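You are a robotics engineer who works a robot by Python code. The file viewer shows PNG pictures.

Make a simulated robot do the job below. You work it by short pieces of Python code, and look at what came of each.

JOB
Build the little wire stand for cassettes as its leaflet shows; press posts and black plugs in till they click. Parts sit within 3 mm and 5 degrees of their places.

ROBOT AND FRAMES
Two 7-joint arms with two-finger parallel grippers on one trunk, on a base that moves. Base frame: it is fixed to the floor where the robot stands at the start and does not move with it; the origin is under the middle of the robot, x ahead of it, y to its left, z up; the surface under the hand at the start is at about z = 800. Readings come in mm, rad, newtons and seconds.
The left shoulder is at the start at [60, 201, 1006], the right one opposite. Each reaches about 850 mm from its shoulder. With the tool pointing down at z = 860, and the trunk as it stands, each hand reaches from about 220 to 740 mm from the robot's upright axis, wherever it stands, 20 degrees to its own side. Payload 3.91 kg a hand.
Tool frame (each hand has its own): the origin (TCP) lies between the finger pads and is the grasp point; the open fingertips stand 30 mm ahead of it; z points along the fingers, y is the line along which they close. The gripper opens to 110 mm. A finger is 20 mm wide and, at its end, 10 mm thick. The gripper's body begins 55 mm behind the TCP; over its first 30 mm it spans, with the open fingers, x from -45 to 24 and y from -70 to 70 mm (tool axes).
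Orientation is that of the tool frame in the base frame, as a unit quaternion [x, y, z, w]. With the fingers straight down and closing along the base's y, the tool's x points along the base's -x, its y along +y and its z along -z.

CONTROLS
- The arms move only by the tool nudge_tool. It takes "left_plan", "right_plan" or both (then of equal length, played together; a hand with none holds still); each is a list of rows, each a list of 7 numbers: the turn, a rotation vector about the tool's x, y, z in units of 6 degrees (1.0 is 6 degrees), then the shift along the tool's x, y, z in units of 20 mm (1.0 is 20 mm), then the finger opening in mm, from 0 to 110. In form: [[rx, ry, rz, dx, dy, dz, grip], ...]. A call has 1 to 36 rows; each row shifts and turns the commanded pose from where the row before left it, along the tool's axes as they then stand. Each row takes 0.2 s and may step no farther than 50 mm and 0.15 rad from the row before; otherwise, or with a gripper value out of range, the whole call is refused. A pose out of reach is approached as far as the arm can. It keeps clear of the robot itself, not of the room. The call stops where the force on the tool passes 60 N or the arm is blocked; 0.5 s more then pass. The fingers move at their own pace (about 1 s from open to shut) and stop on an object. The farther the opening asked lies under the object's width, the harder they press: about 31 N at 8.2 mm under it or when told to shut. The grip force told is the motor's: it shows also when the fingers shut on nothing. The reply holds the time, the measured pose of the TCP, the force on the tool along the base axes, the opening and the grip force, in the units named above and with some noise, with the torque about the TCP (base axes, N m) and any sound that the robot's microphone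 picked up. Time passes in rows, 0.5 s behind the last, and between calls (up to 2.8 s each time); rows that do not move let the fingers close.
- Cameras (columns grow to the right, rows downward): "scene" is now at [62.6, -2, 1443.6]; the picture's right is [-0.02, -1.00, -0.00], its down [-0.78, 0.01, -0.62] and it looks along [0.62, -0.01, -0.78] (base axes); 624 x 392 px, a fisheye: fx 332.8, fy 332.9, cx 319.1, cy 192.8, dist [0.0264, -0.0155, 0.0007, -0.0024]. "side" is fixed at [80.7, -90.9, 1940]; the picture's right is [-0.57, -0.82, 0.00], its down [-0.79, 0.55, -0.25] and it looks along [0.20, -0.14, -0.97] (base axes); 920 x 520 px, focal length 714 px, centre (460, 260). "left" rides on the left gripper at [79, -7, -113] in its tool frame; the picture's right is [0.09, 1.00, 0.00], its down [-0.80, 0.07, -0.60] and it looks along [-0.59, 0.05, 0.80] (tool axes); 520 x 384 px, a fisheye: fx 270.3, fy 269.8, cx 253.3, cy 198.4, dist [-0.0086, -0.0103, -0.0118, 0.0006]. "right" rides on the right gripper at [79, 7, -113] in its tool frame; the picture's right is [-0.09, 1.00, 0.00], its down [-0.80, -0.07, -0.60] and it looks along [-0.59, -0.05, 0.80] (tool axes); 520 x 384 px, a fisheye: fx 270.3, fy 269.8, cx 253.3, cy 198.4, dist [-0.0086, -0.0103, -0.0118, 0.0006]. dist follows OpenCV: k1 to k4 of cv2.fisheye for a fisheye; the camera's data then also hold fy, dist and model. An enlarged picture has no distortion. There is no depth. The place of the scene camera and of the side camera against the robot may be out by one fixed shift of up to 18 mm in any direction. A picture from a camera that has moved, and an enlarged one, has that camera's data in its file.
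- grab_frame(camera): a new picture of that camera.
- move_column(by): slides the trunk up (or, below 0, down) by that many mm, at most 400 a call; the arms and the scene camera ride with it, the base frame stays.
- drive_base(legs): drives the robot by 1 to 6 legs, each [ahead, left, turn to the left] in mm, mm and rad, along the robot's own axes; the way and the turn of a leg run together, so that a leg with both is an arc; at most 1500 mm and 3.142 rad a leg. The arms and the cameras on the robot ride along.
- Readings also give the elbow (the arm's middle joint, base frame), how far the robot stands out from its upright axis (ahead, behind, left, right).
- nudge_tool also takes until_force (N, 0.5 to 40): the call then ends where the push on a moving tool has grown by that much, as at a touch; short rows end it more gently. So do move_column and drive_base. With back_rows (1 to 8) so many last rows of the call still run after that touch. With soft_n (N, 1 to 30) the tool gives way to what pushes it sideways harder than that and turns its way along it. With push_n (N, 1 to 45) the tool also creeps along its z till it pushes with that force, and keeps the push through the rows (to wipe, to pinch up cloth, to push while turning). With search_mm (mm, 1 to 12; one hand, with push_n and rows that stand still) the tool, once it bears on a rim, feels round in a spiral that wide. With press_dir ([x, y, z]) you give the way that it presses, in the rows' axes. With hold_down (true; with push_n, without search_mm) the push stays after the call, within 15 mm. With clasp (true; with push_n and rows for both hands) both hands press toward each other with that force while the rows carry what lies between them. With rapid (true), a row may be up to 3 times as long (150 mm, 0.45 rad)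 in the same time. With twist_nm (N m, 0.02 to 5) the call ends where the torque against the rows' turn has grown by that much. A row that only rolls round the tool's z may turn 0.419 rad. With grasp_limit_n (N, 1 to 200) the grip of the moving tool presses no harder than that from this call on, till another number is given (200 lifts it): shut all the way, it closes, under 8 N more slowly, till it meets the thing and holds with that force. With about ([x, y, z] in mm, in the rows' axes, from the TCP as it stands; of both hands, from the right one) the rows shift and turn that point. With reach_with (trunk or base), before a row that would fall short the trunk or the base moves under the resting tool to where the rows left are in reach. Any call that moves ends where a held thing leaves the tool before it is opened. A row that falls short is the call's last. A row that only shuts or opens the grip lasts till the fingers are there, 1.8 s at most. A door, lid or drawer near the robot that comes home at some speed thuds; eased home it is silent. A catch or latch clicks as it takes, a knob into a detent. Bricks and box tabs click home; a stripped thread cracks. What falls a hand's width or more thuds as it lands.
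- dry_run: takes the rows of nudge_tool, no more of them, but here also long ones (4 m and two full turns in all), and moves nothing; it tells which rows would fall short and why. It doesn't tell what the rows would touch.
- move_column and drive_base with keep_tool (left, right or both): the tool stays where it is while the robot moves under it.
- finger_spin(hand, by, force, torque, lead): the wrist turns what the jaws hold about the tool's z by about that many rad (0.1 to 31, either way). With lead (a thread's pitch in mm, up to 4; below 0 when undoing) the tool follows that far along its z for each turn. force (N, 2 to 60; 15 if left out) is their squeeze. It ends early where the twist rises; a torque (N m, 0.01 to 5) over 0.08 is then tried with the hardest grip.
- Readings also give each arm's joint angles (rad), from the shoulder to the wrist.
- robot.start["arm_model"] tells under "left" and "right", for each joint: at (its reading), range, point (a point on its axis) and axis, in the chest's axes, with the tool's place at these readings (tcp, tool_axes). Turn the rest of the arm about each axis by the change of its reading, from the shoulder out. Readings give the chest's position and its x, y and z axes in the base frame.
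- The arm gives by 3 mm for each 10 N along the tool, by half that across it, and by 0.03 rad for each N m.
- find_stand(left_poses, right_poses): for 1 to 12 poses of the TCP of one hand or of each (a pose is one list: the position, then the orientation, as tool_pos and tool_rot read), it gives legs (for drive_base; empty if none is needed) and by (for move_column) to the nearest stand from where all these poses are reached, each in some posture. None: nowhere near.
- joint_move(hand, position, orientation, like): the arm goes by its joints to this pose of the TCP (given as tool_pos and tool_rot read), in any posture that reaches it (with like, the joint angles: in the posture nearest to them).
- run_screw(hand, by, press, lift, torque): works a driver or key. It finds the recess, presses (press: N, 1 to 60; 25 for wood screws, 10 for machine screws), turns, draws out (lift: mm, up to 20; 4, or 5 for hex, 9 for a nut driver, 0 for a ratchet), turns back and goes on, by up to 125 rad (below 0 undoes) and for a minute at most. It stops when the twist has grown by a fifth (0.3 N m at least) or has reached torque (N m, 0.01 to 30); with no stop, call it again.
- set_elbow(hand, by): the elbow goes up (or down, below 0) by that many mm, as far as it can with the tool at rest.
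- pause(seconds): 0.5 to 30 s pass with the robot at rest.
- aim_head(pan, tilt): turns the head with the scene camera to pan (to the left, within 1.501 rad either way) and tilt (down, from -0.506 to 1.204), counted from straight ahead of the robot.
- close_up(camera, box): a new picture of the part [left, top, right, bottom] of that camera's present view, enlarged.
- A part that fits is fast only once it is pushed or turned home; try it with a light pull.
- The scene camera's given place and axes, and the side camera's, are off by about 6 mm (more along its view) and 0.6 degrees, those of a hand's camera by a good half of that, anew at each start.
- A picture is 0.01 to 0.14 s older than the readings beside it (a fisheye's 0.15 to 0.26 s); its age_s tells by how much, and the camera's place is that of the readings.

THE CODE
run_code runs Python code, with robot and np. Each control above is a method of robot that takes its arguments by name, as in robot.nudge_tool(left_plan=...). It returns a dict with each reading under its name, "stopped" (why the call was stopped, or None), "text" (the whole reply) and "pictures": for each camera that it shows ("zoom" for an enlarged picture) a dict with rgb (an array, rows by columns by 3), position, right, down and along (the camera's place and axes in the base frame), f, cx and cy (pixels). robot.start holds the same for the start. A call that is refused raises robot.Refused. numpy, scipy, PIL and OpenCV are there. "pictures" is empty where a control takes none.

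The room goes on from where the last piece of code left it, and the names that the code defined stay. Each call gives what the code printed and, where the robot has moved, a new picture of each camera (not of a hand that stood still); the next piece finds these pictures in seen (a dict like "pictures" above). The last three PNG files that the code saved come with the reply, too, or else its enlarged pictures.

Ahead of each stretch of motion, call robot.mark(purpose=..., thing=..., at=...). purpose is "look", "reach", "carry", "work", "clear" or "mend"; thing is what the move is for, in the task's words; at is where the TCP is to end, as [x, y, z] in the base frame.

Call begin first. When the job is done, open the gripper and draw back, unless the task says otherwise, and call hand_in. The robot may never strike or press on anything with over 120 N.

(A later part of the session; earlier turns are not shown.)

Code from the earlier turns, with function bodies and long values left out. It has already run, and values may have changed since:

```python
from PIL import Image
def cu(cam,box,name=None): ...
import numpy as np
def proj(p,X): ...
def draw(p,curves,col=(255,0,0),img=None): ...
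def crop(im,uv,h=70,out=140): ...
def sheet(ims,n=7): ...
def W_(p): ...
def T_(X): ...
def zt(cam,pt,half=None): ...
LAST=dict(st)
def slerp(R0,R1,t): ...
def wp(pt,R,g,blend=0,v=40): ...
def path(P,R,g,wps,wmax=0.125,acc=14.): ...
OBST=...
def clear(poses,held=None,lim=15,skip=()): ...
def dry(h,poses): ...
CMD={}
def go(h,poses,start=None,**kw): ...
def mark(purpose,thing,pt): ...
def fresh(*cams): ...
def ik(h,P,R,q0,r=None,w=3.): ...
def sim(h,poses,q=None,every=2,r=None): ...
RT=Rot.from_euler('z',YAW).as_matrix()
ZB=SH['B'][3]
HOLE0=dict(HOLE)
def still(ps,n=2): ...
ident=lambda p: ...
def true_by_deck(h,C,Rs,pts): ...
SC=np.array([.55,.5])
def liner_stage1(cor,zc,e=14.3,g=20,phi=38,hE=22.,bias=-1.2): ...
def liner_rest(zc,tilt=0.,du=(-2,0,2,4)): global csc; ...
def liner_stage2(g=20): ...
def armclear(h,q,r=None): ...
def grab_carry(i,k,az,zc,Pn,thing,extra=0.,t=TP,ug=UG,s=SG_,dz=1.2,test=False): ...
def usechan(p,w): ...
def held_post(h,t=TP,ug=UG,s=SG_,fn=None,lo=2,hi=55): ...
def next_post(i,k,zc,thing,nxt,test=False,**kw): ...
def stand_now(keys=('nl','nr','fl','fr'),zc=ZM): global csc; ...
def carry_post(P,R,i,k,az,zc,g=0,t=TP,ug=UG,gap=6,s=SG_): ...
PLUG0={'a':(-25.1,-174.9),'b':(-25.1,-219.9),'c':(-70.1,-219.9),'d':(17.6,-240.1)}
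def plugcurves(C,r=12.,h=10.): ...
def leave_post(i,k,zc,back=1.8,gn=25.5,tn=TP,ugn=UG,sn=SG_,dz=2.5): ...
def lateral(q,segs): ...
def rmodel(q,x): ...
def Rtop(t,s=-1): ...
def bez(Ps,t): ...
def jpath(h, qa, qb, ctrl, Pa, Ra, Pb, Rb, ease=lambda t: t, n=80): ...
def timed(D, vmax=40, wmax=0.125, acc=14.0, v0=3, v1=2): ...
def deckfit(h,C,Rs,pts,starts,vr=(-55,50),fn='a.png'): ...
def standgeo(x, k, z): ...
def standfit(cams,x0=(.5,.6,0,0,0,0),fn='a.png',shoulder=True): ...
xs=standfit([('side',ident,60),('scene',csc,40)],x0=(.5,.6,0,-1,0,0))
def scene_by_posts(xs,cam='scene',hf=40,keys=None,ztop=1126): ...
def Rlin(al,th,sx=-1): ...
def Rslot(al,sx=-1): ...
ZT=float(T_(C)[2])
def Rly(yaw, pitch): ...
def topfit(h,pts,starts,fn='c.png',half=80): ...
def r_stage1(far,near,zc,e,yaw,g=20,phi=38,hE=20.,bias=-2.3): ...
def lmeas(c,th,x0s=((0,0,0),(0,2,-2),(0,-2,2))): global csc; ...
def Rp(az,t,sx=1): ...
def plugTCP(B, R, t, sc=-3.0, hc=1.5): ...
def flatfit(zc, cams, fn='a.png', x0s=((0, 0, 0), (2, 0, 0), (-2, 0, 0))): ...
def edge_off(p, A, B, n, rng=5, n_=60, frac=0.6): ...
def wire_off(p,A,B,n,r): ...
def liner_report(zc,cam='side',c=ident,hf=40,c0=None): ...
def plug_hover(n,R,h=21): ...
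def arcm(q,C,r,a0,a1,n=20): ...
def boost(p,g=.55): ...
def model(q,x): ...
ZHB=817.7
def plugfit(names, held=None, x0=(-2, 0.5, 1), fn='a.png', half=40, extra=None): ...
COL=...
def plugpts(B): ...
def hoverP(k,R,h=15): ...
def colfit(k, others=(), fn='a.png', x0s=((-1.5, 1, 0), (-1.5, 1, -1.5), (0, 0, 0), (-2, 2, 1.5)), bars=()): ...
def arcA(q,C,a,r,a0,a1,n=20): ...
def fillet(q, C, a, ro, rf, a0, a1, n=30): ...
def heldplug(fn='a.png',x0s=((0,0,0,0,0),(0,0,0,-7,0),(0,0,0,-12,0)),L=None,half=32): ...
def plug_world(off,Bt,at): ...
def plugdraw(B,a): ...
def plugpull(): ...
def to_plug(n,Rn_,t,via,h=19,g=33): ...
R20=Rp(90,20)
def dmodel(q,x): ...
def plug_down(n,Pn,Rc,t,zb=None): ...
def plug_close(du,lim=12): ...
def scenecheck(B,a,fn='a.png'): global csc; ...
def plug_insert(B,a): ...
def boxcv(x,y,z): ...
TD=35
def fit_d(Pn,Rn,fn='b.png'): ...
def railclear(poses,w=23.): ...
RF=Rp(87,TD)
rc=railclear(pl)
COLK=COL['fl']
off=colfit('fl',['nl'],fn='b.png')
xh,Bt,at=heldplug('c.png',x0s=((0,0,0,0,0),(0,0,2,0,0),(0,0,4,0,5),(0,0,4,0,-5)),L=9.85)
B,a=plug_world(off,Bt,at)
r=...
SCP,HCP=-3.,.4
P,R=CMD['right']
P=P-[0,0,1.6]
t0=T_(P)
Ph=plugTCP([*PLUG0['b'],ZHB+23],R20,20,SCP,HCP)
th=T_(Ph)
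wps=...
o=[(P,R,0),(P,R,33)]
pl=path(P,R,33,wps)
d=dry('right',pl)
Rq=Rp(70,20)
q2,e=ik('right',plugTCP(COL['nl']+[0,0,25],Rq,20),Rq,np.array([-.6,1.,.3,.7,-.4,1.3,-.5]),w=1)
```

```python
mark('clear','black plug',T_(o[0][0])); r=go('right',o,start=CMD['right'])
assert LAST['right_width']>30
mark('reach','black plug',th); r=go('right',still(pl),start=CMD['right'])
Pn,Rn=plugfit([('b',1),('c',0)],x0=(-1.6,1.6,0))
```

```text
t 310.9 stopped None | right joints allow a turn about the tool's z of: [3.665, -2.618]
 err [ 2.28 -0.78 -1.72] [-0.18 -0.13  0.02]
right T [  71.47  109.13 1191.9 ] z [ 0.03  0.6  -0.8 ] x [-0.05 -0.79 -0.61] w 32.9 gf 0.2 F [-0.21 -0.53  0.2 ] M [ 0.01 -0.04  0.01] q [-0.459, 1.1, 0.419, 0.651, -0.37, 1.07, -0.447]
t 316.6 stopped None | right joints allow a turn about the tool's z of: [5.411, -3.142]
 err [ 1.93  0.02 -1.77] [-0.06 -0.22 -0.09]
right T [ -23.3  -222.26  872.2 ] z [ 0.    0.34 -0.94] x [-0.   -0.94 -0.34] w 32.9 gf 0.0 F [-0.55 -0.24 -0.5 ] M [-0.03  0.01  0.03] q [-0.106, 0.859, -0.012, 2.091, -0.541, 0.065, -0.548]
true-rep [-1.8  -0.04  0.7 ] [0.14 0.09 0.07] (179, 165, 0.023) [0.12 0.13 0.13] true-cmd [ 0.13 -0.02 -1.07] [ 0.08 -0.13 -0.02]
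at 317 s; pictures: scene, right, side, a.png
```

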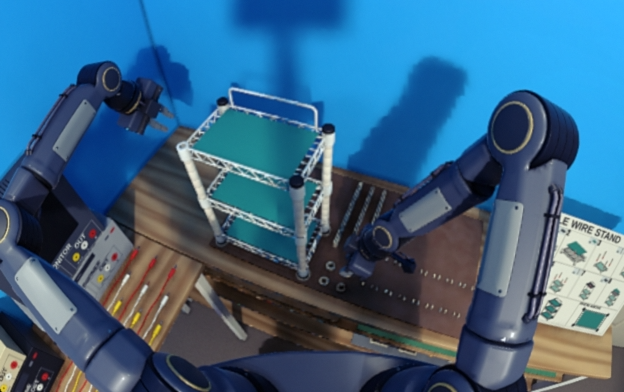

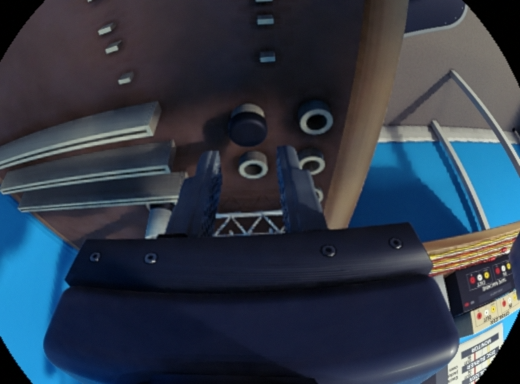

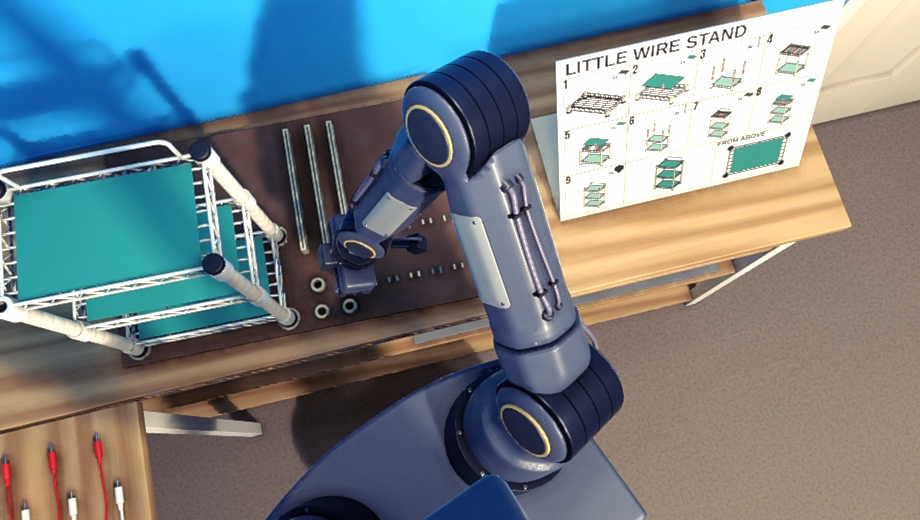

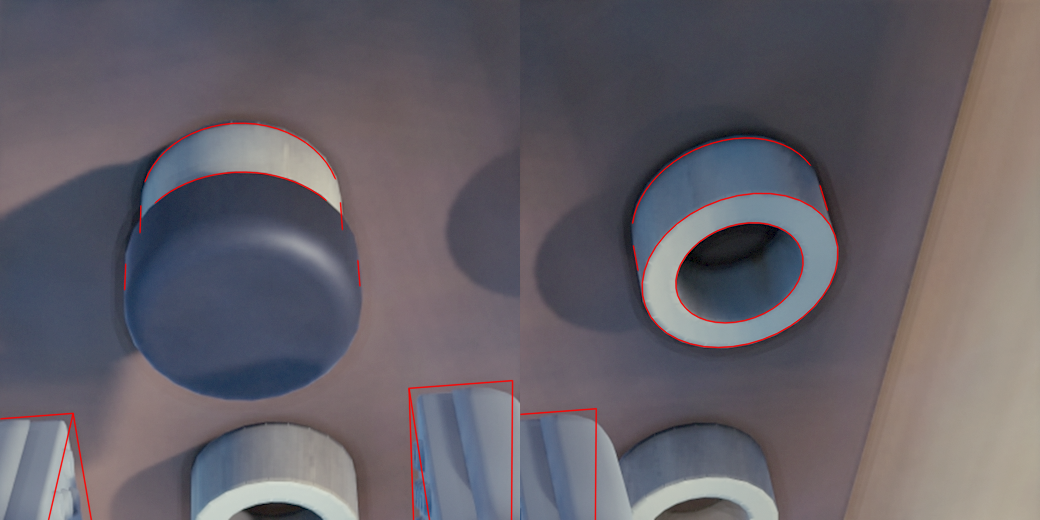

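```python
TPL=20
r=plug_down('b',Pn,R20,20)
Pn,Rn=plugfit([('b',1),('c',0)],x0=(-2,1.2,0))
dv=(Pn-plugTCP([*PLUG0['b'],ZHB],R20,20,SCP,HCP))@RT; print('vs wanted',dv)
assert np.abs(dv).max()<2 and not r['stopped']
corr=-dv*.7
Ptrue=Pn+RT@(-dv*.85); Bc=W_([*PLUG0['b'],ZHB]); BT=Rn.T@(Bc-Ptrue); BT[1]=0; print(BT); HELD=(plugpts(Bc)-Ptrue)@Rn
r=plug_close(corr); OBST.pop('Plugb',None); CMD['right']=(Ptrue,CMD['right'][1])
xh,Bt,at=heldplug('b.png',x0s=((0,0,0,0,0),(0,0,2,0,0)),L=9.85)
RN=Rp(72,20); P,R=CMD['right']; t0=T_(P); Ph=hoverP('nl',RN,14.5); th=T_(Ph)
wps=[wp(t0+[0,0,50],R,0,25,32),wp([-22,-222,th[2]+32],R,0,80,40),wp([-45,0,th[2]+26],Rp(78,20),0,50,40),wp(th+[2,-14,14],RN,0,14,28),dict(P=Ph,R=RN,g=0,b=0,v=16)]
pl=path(P,R,0,wps); plc=[(a,b,23) for a,b,_ in pl]; cl=clear(plc[1:-4],HELD,lim=25); d=dry('right',pl); print(len(pl),cl,clear(plc[-4:],HELD,lim=25),d); q=sim('right',pl,every=4)
```

```text
down [ -0.13   0.02 -21.93]
t 318.0 stopped None | right joints allow a turn about the tool's z of: [6.283, -4.712]
 err [ 0.72 -0.52 -1.13] [-0.14 -0.19 -0.16]
right T [ -24.07 -222.26  849.6 ] z [ 0.    0.34 -0.94] x [-0.   -0.94 -0.34] w 31.0 gf 0.2 F [ 0.21 -0.24 -0.7 ] M [ 0.02 -0.05 -0.02] q [-0.117, 0.93, -0.049, 2.073, -0.546, 0.005, -0.55]
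true-rep [-0.99  1.02  0.24] [0.13 0.15 0.18] (169, 164, 0.015) [0.13 0.11 0.13] true-cmd [-0.27  0.5  -0.88] [-0.01 -0.04  0.03]
vs wanted [-0.22  0.5  -0.88]
[ 7.33  0.   31.25]
t 319.0 stopped None | right joints allow a turn about the tool's z of: [6.283, -4.712]
right T [ -26.13 -223.04  849.9 ] z [-0.    0.35 -0.94] x [-0.   -0.94 -0.35] w 23.6 gf 11.0 F [-0.03  0.32  0.2 ] M [0.02 0.01 0.  ] q [-0.105, 0.929, -0.042, 2.077, -0.552, 0.0, -0.555]
[ 0.13 -0.08 -0.9   1.39 -0.96  9.84] (79, 76, 0.007) [0.19 0.05 0.35 0.4  0.44 0.05] axis (table) [-0.018, 0.02, 1.0]
22 {('held', 'top'): (24.1, 16)} {('held', 'top'): (3.9, 3), ('fing', 'top'): (14.1, 3)} every row is in reach
0 [-0.1   0.9  -0.03  2.08 -0.55  0.03 -0.55] 0.0 elbow [ -30. -409. 1342.]
4 [-0.03  0.51  0.23  2.1  -0.4   0.44 -0.61] 0.0 elbow [-101. -492. 1414.]
8 [-0.05  0.22  0.37  1.89 -0.2   0.94 -0.67] 0.0 elbow [-180. -541. 1447.]
12 [-0.32  0.39  0.41  1.51 -0.31  1.19 -0.3 ] 0.0 elbow [-152. -484. 1443.]
16 [-0.63  0.77  0.32  1.08 -0.44  1.26  0.01] 0.0 elbow [-135. -351. 1411.]
20 [-0.79  1.07  0.28  0.67 -0.48  1.36  0.11] 0.0 elbow [-155. -257. 1360.]
21 [-0.79  1.09  0.27  0.66 -0.48  1.36  0.11] 0.0 elbow [-155. -253. 1356.]
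at 319 s; pictures: scene, right, side, a.png, b.png
```

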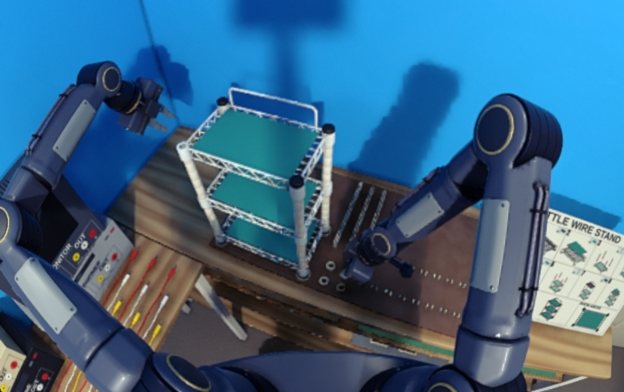

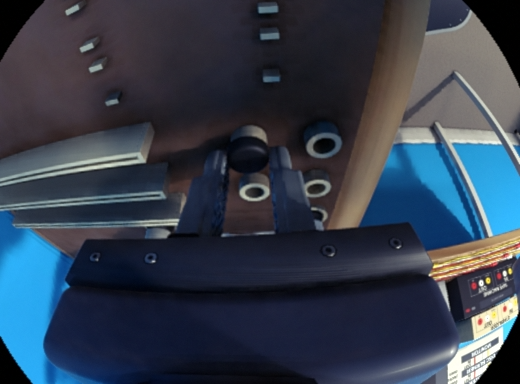

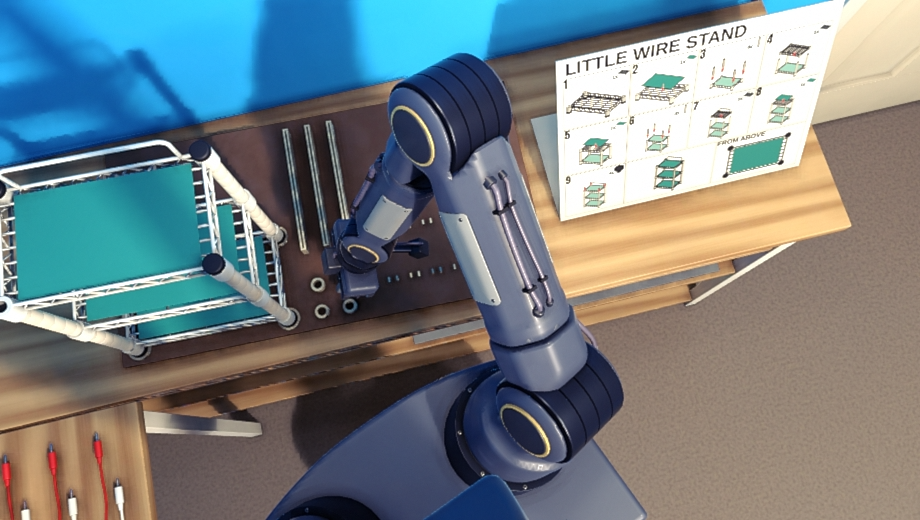

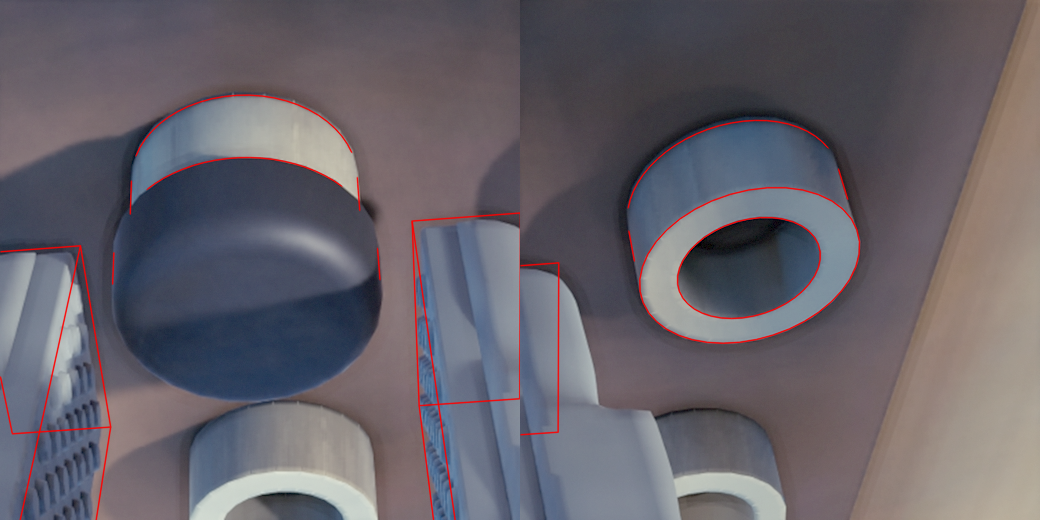

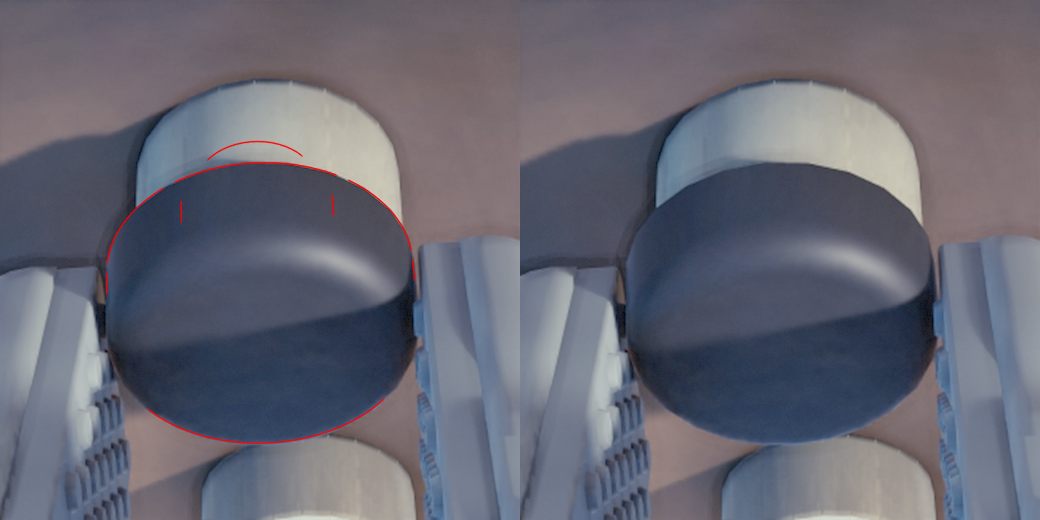

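```python
mark('carry','black plug',th); r=go('right',still(pl),start=CMD['right'])
COLK=COL['nl']; off=colfit('nl',[],fn='b.png')
xh,Bt,at=heldplug('c.png',x0s=((0,0,0,0,0),(0,0,2,0,0),(0,0,4,0,5),(0,0,4,0,-5)),L=9.85)
B,a=plug_world(off,Bt,at); print(T_(B-a*9.85)-COLK); scenecheck(B,a)
```

```text
t 324.5 stopped None | right joints allow a turn about the tool's z of: [2.967, -3.142]
 err [-0.4  -1.38 -0.18] [-0.04 -0.17  0.18]
right T [ -71.67  117.4  1206.9 ] z [ 0.11  0.32 -0.94] x [-0.29 -0.89 -0.34] w 23.5 gf 10.7 F [0.47 0.42 0.  ] M [0.01 0.01 0.  ] q [-0.78, 1.082, 0.307, 0.665, -0.513, 1.363, 0.12]
true-rep [ 0.08  2.99 -2.12] [-1.16  0.3   0.  ] (99, 95, 0.082) [0.25 0.22 0.27] true-cmd [-0.32  1.61 -2.3 ] [-1.2   0.13  0.19]
plug - collar [-0.4   0.94 12.13]
[ 0.05 -0.09 -0.63 -1.3  -0.28  9.85] (87, 85, 0.011) [0.12 0.04 0.24 0.32 0.39 0.05] axis (table) [-0.015, -0.019, 1.0]
[-0.28  0.86  2.86]
dir [-0.8   0.61] peg-collar 1.44 model 0.73 [42, 4]
at 325 s; pictures: scene, right, side, b.png, c.png, a.png
```

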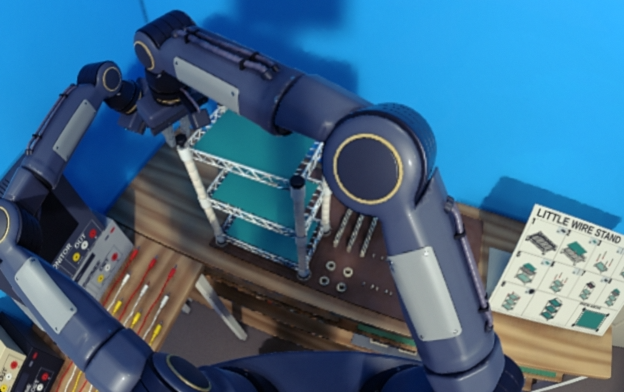

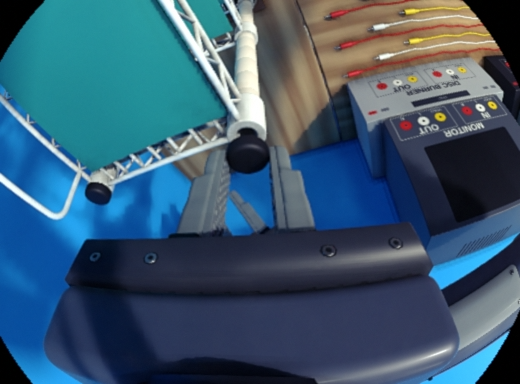

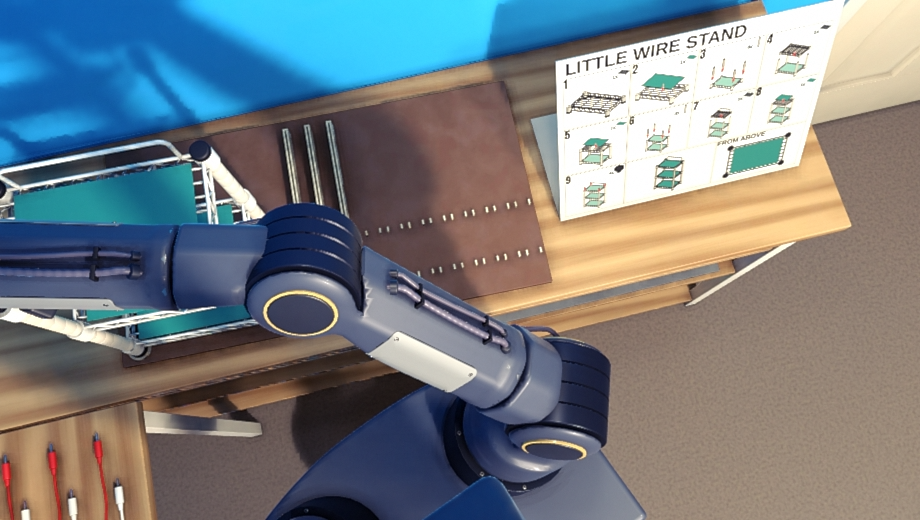

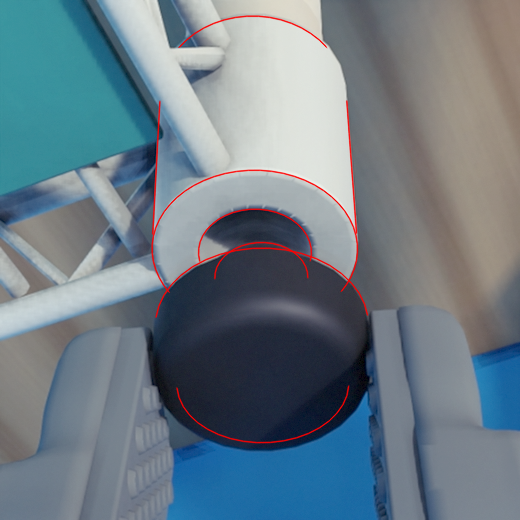

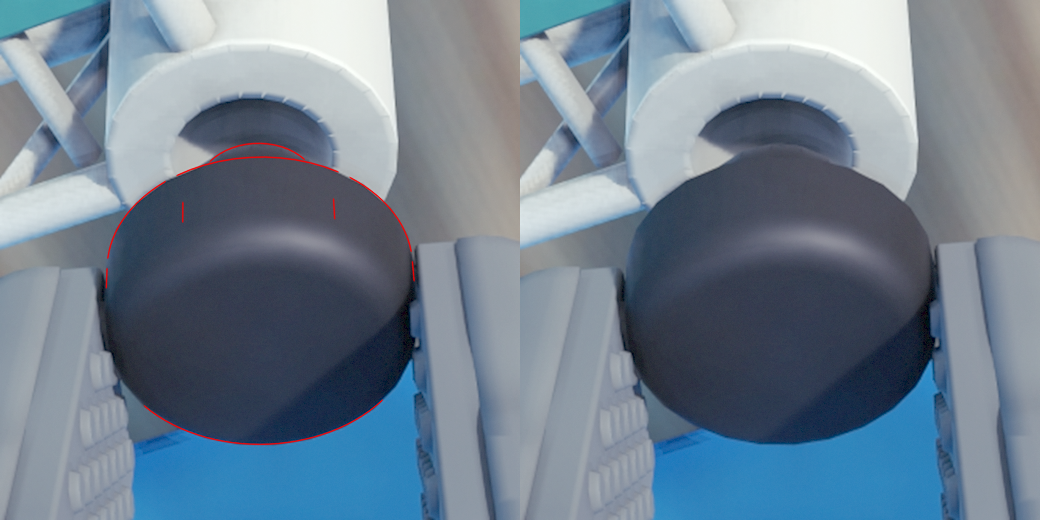

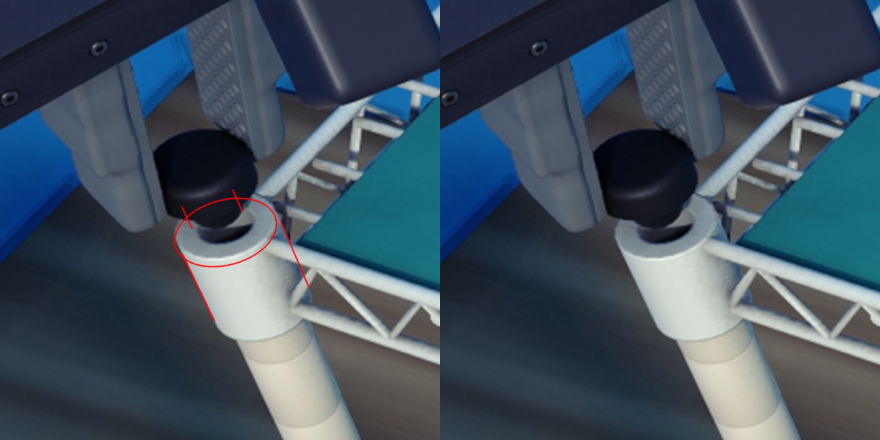

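```python
r=plug_insert(B+RT@[-.3,0,0],a)
if 'heard: snap' in r['text']:
    mark('work','black plug',T_(CMD['right'][0])+[0,0,1.8]); r=plugpull()
```

```text
[ 0.35 -0.52 -1.06]
t 325.1 stopped None | right joints allow a turn about the tool's z of: [2.967, -3.142]
right T [ -72.01  116.93 1205.6 ] z [ 0.11  0.32 -0.94] x [-0.29 -0.89 -0.34] w 23.5 gf 10.3 F [ 0.09 -0.72  0.  ] M [ 0.01 -0.03  0.  ] q [-0.778, 1.079, 0.307, 0.675, -0.513, 1.358, 0.124]
t 328.7 stopped stopped in row 3 (right hand): it sank and bears again, or is held from two sides; the commanded pose is now the measured one | right joints allow a turn about the tool's z of: [3.142, -3.316] / the right tool went since the first touch: [0.9, 0.1, -5.3] / heard: snap / stopped in row 3 (right hand): it sank and bears again, or is held from two sides; the commanded pose is now the measured one
right T [ -69.24  117.57 1192.8 ] z [ 0.11  0.35 -0.93] x [-0.29 -0.89 -0.36] w 23.2 gf 29.8 F [0.88 0.49 0.3 ] M [-0.01  0.05  0.01] q [-0.761, 1.059, 0.305, 0.752, -0.511, 1.279, 0.14]
moved [  2.77   0.65 -12.8 ]
t 329.6 stopped None | right joints allow a turn about the tool's z of: [3.142, -3.316]
right T [ -70.38  116.43 1194.8 ] z [ 0.11  0.34 -0.93] x [-0.29 -0.89 -0.36] w 23.2 gf 29.2 F [ 1.63 -1.26 -2.5 ] M [-0.03  0.02  0.03] q [-0.763, 1.059, 0.305, 0.75, -0.511, 1.281, 0.14]
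mean [ 0.49 -0.83 -2.41]
at 330 s; pictures: scene, right, side, b.png, c.png, a.png
```

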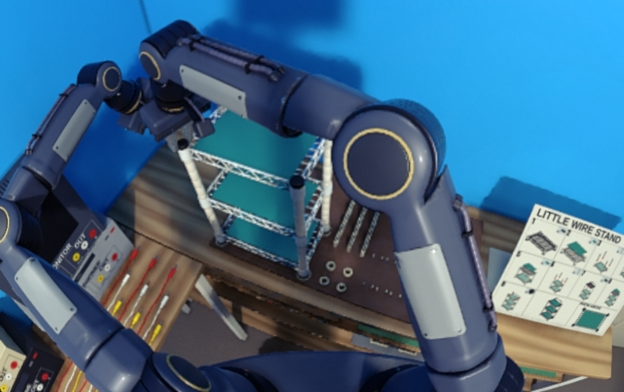

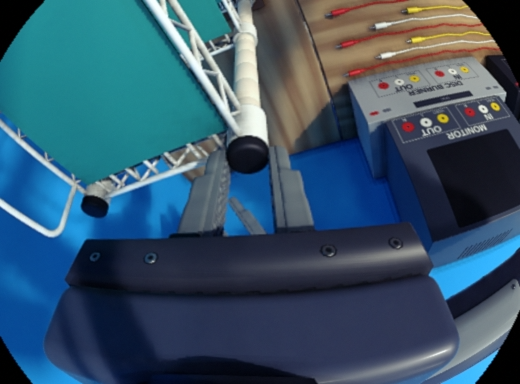

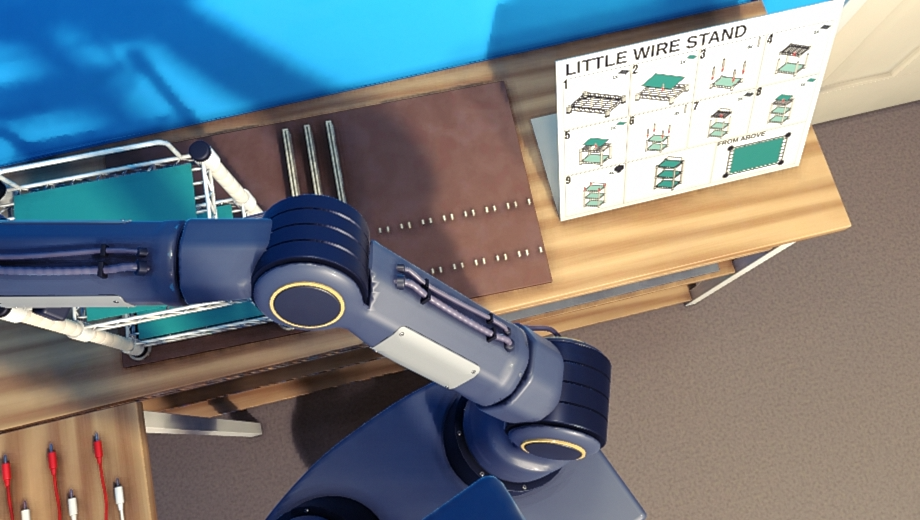

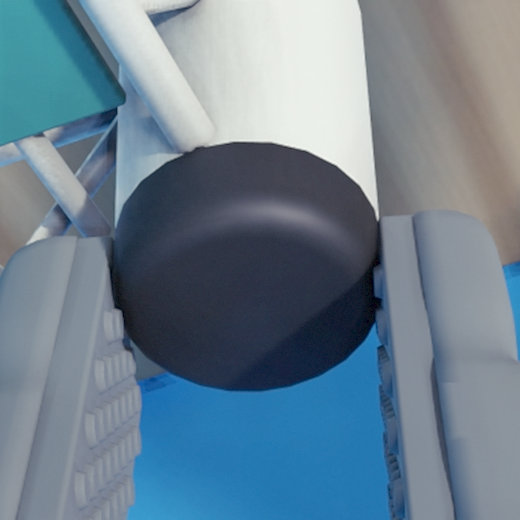

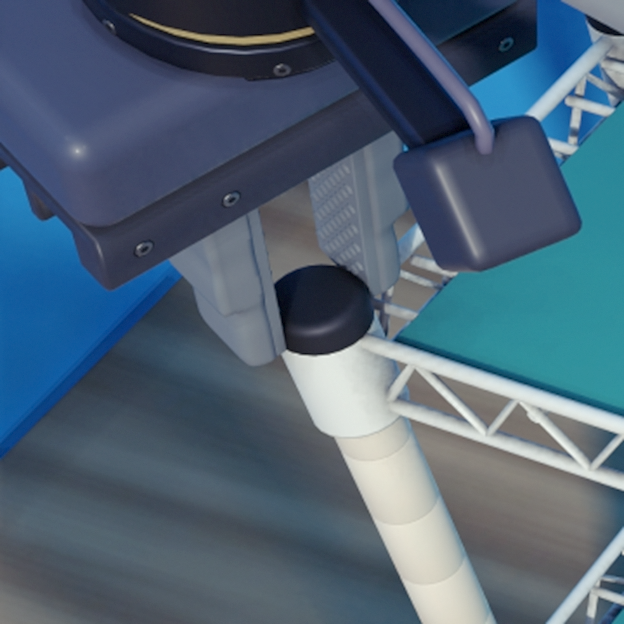

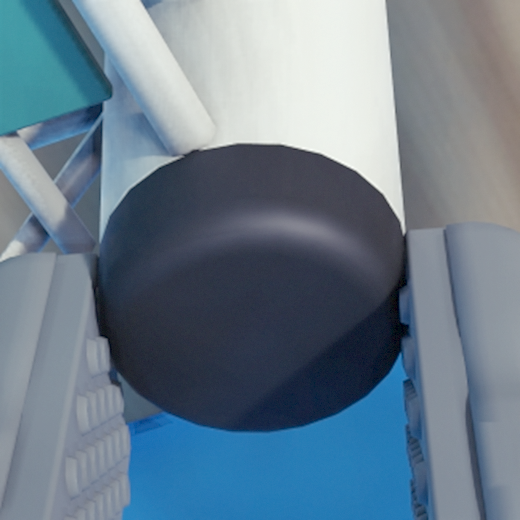

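```python
OBST['plug_nl']=((-83,-57),(108,133),(ZT,ZT+9))
P,R=CMD['right']; P=P-[0,0,1.6]; t0=T_(P); RE=Rp(85,25)
wps=[wp(t0+[0,-6,34],R,36,14,22),wp([-45,-60,1245],slerp(R,RE,.5),44,50,40),wp([0,-310,1205],RE,50,0,40)]
o=[(P,R,0),(P,R,33)]; pl=path(P,R,33,wps); cl=clear(pl[2:],lim=30); d=dry('right',pl); print(len(pl),cl,d)
assert d.startswith('every') and all(v[0]>18 for v in cl.values())
mark('clear','black plug',[0,-310,1205]); r=go('right',still(o+pl),start=CMD['right'])
fresh()
p=zt('side',[0,0,1050],140); Image.fromarray(np.asarray(p['rgb']).astype(np.uint8)).save('a.png')
p=zt('scene',[0,0,1030],105); Image.fromarray(np.asarray(p['rgb']).astype(np.uint8)).save('b.png')
p=cu('side',[545,0,855,230]); Image.fromarray(np.asarray(p['rgb']).astype(np.uint8)).save('c.png')
```

```text
15 {} every row is in reach
t 335.4 stopped None | right joints allow a turn about the tool's z of: [3.84, -1.92]
 err [ 1.   -1.36 -4.  ] [-0.02  0.12 -0.1 ]
right T [  -0.86 -310.8  1203.  ] z [ 0.03  0.42 -0.91] x [-0.08 -0.9  -0.42] w 49.7 gf 0.0 F [ 0.01 -0.54  0.6 ] M [-0.01 -0.    0.03] q [0.091, -0.024, 0.241, 1.869, 0.019, 1.094, -0.967]
at 335 s; pictures: scene, right, side, a.png, b.png, c.png
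```

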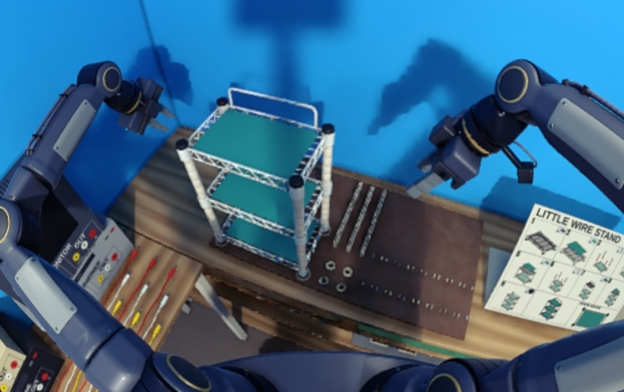

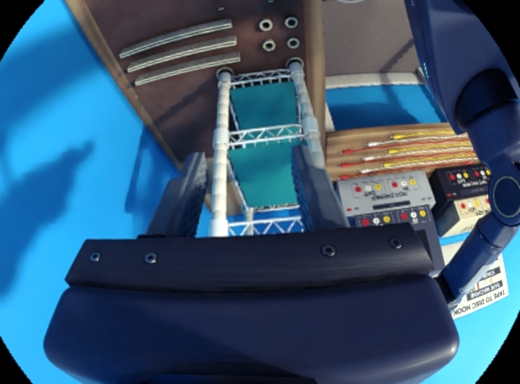

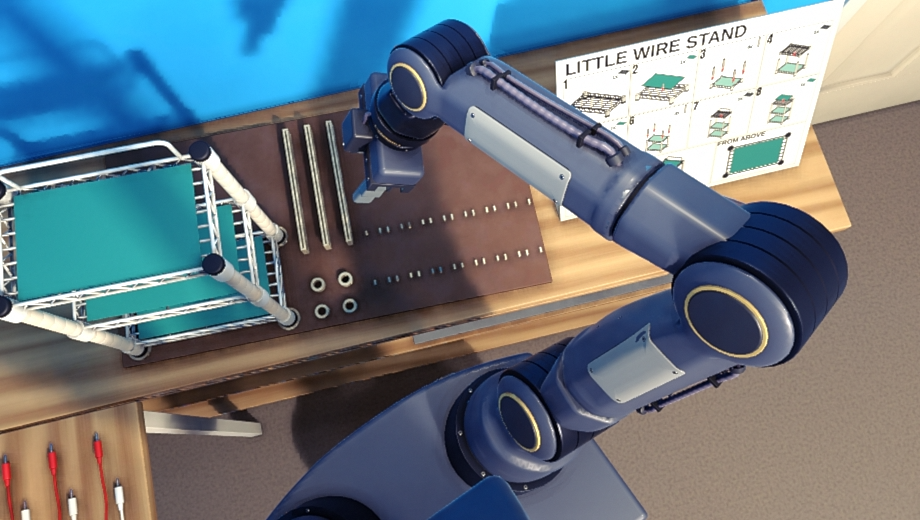

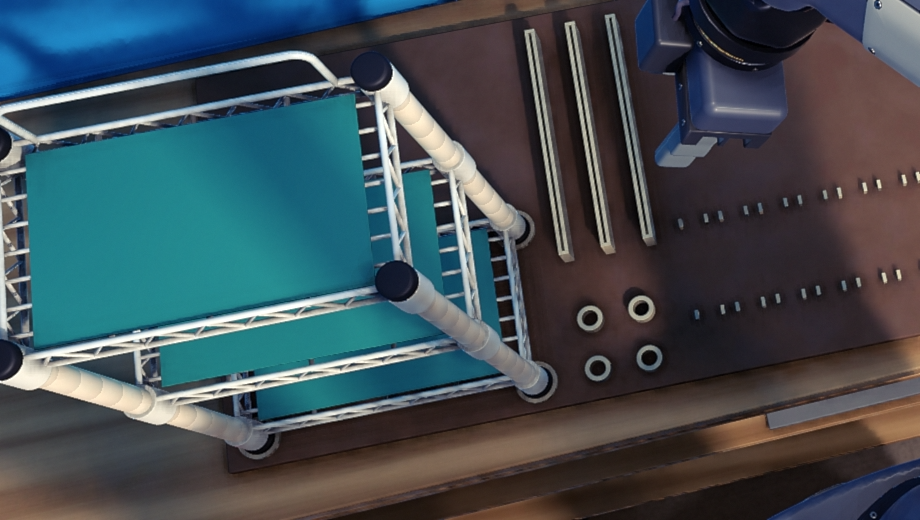

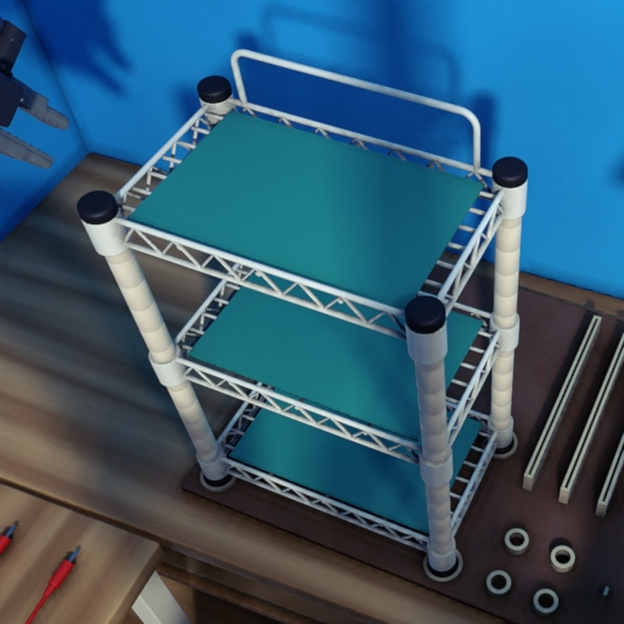

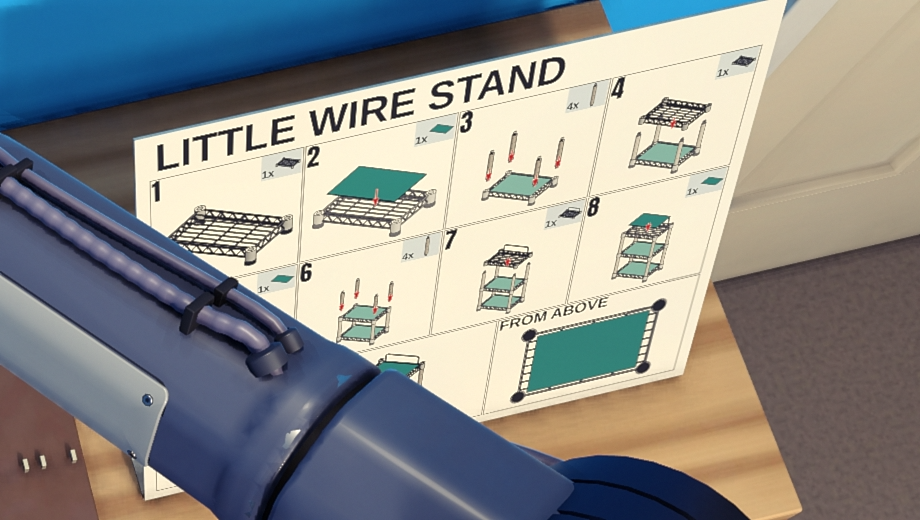

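```python
import warnings; warnings.filterwarnings('ignore')
xs2=standfit([('side',ident,60)],x0=tuple(xs),fn='c.png',shoulder=False)
print('top'); o=liner_report(ZT,hf=55)
for nme,zc in (('middle',1004.8),('bottom',ZB)):
    u,v=SC; print(nme)
    A,B_,RA,RB=[u-45,v-104,zc-5.6],[u+45,v-104,zc-5.6],[u-45,v-120,zc-2.5],[u+45,v-120,zc-2.5]
    p=zt('side',(np.array(A)+B_+RA+RB)/4,45); e=edge_off(p,A,B_,[0,-1,0]); w=wire_off(p,RA,RB,[0,-1,0],2.1); print(' right edge',e,w,'-> dv',round(-(e[0]-w[0]),2))
    A,B_,RA,RB=[u+64,v-102,zc-3.6],[u+64,v-88,zc-3.6],[u+70,v-104,zc-2.5],[u+70,v-90,zc-2.5]
    p=zt('side',(np.array(A)+B_+RA+RB)/4,25); e=edge_off(p,A,B_,[1,0,0]); w=wire_off(p,RA,RB,[1,0,0],2.1); print(' far edge (right end)',e,w,'-> du',round(e[0]-w[0],2))
    A,B_,RA,RB=[u-64,v-40,zc-5.6],[u-64,v+90,zc-5.6],[u-70,v-40,zc-2.5],[u-70,v+90,zc-2.5]
    p=zt('side',(np.array(A)+B_+RA+RB)/4,55); e=edge_off(p,A,B_,[-1,0,0],rng=3); w=wire_off(p,RA,RB,[-1,0,0],2.1); print(' near edge',e,w,'-> du',round(-(e[0]-w[0]),2))
ims=[]
for z in (1150,995):
    for k in HOLE0:
        q=zt('scene',[*HOLE0[k],z],20 if z>1100 else 16); q['rgb']=(255*(np.asarray(q['rgb'])/255.)**.75).astype(np.uint8); ims.append(crop(draw(q,[]),proj(q,W_([*HOLE0[k],z]))[0],230,300))
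Image.fromarray(sheet(ims,4)).save('a.png')
p=zt('right',[0,-110,930],75); Image.fromarray(np.asarray(p['rgb']).astype(np.uint8)).save('b.png')
print(LAST['left_width'],LAST['right_width'])
```

```text
[ 0.94  0.35  0.01 -1.77 -0.12 -0.12] (206, 196, 0.004) [0.07 0.07 0.01 3.   0.15 0.15]
top
side farR edge (np.float64(-0.85), 36) rim (np.float64(0.8), 75) rel -1.65
side farL edge (np.float64(-1.2), 44) rim (np.float64(0.06), 36) rel -1.26
side left edge (np.float64(-0.35), 69) rim (np.float64(0.98), 9) rel -1.33
side right edge (np.float64(0.3), 32) rim (np.float64(-0.51), 62) rel 0.81
middle
 right edge (np.float64(-0.45), 26) (np.float64(0.09), 60) -> dv 0.54
 far edge (right end) (np.float64(0.3), 95) (np.float64(-0.42), 52) -> du 0.72
 near edge (np.float64(2.85), 35) (np.float64(0.24), 40) -> du -2.61
bottom
 right edge (np.float64(0.05), 64) (np.float64(-0.09), 64) -> dv -0.14
 far edge (right end) (np.float64(1.1), 44) (np.float64(-0.15), 69) -> du 1.25
 near edge (np.float64(-0.15), 63) (np.float64(-0.02), 54) -> du 0.13
23.6 49.7
at 335 s; pictures: c.png, a.png, b.png
```

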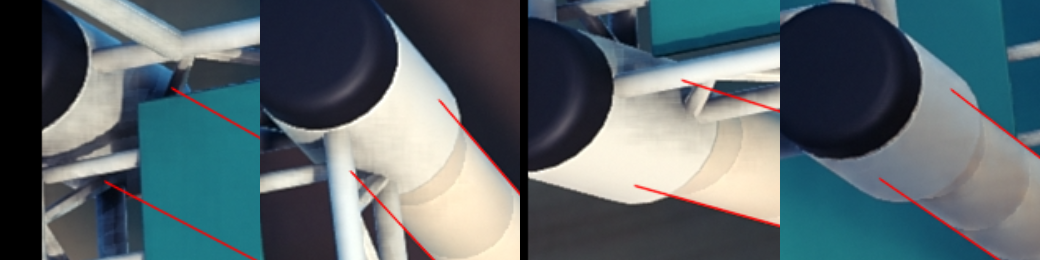

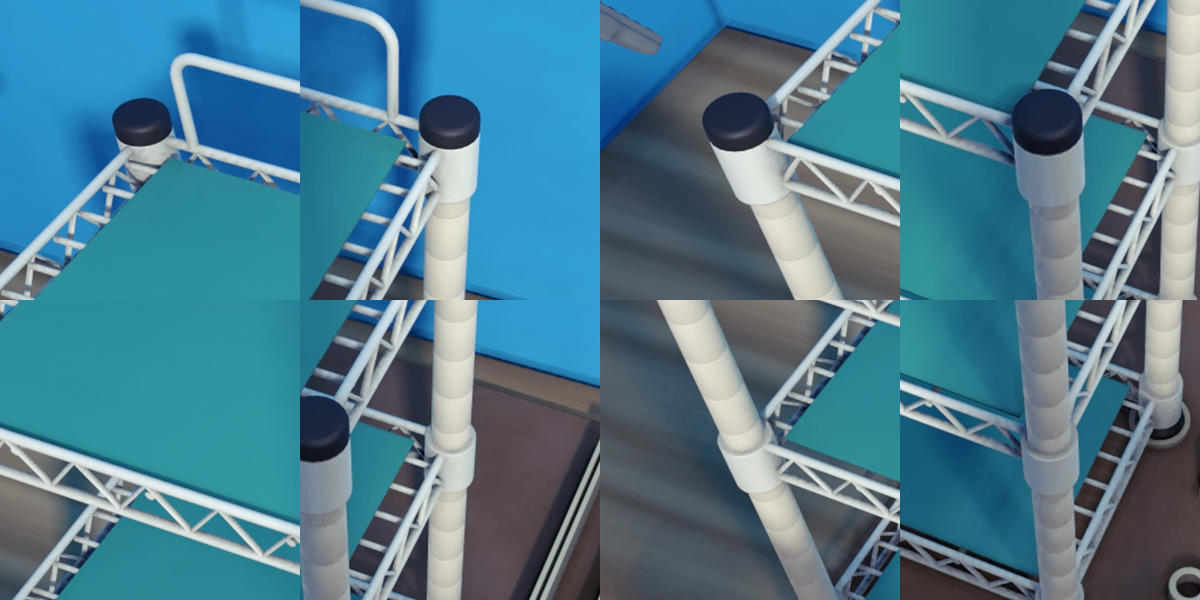

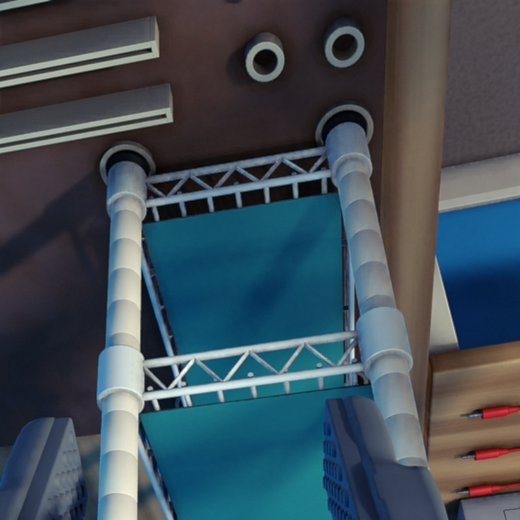

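```python
u,v=SC; zc=1004.8
for v0,v1 in ((70,100),(45,70)):
    A,B_,RA,RB=[u-64,v+v0,zc-5.6],[u-64,v+v1,zc-5.6],[u-70,v+v0,zc-2.5],[u-70,v+v1,zc-2.5]
    p=zt('side',(np.array(A)+B_+RA+RB)/4,30); e=edge_off(p,A,B_,[-1,0,0],rng=4); w=wire_off(p,RA,RB,[-1,0,0],2.1); print(v0,v1,e,w,'du',round(-(e[0]-w[0]),2))
p=zt('side',[u-64,v+30,zc-5],50); Image.fromarray(draw(p,[W_([[u-64,v-60,zc-5.6],[u-64,v+104,zc-5.6],[u-30,v+104,zc-3.6]])])).save('a.png')
```

```text
70 100 (np.float64(-2.6), 84) (np.float64(0.38), 45) du 2.98
45 70 (np.float64(-2.3), 84) (np.float64(0.38), 45) du 2.68
at 335 s; pictures: a.png
```

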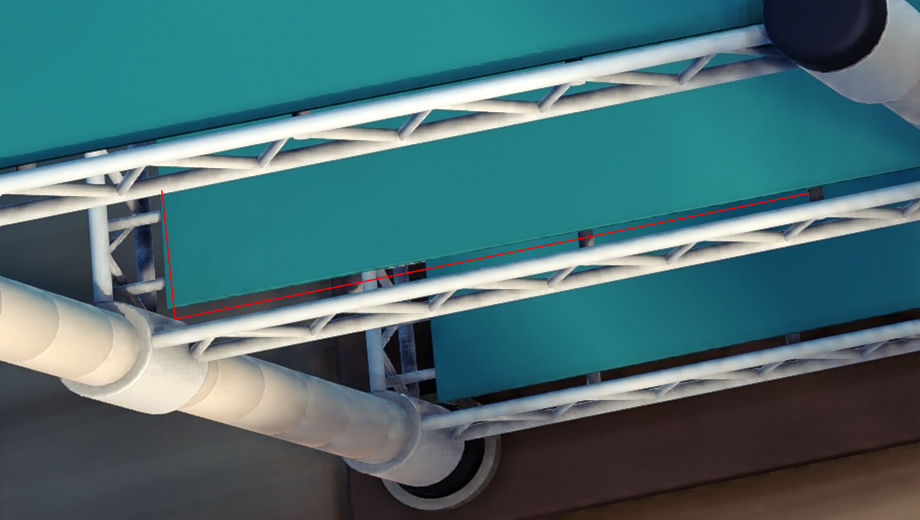

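Request:
hand_in()

```text
Handed in.
```

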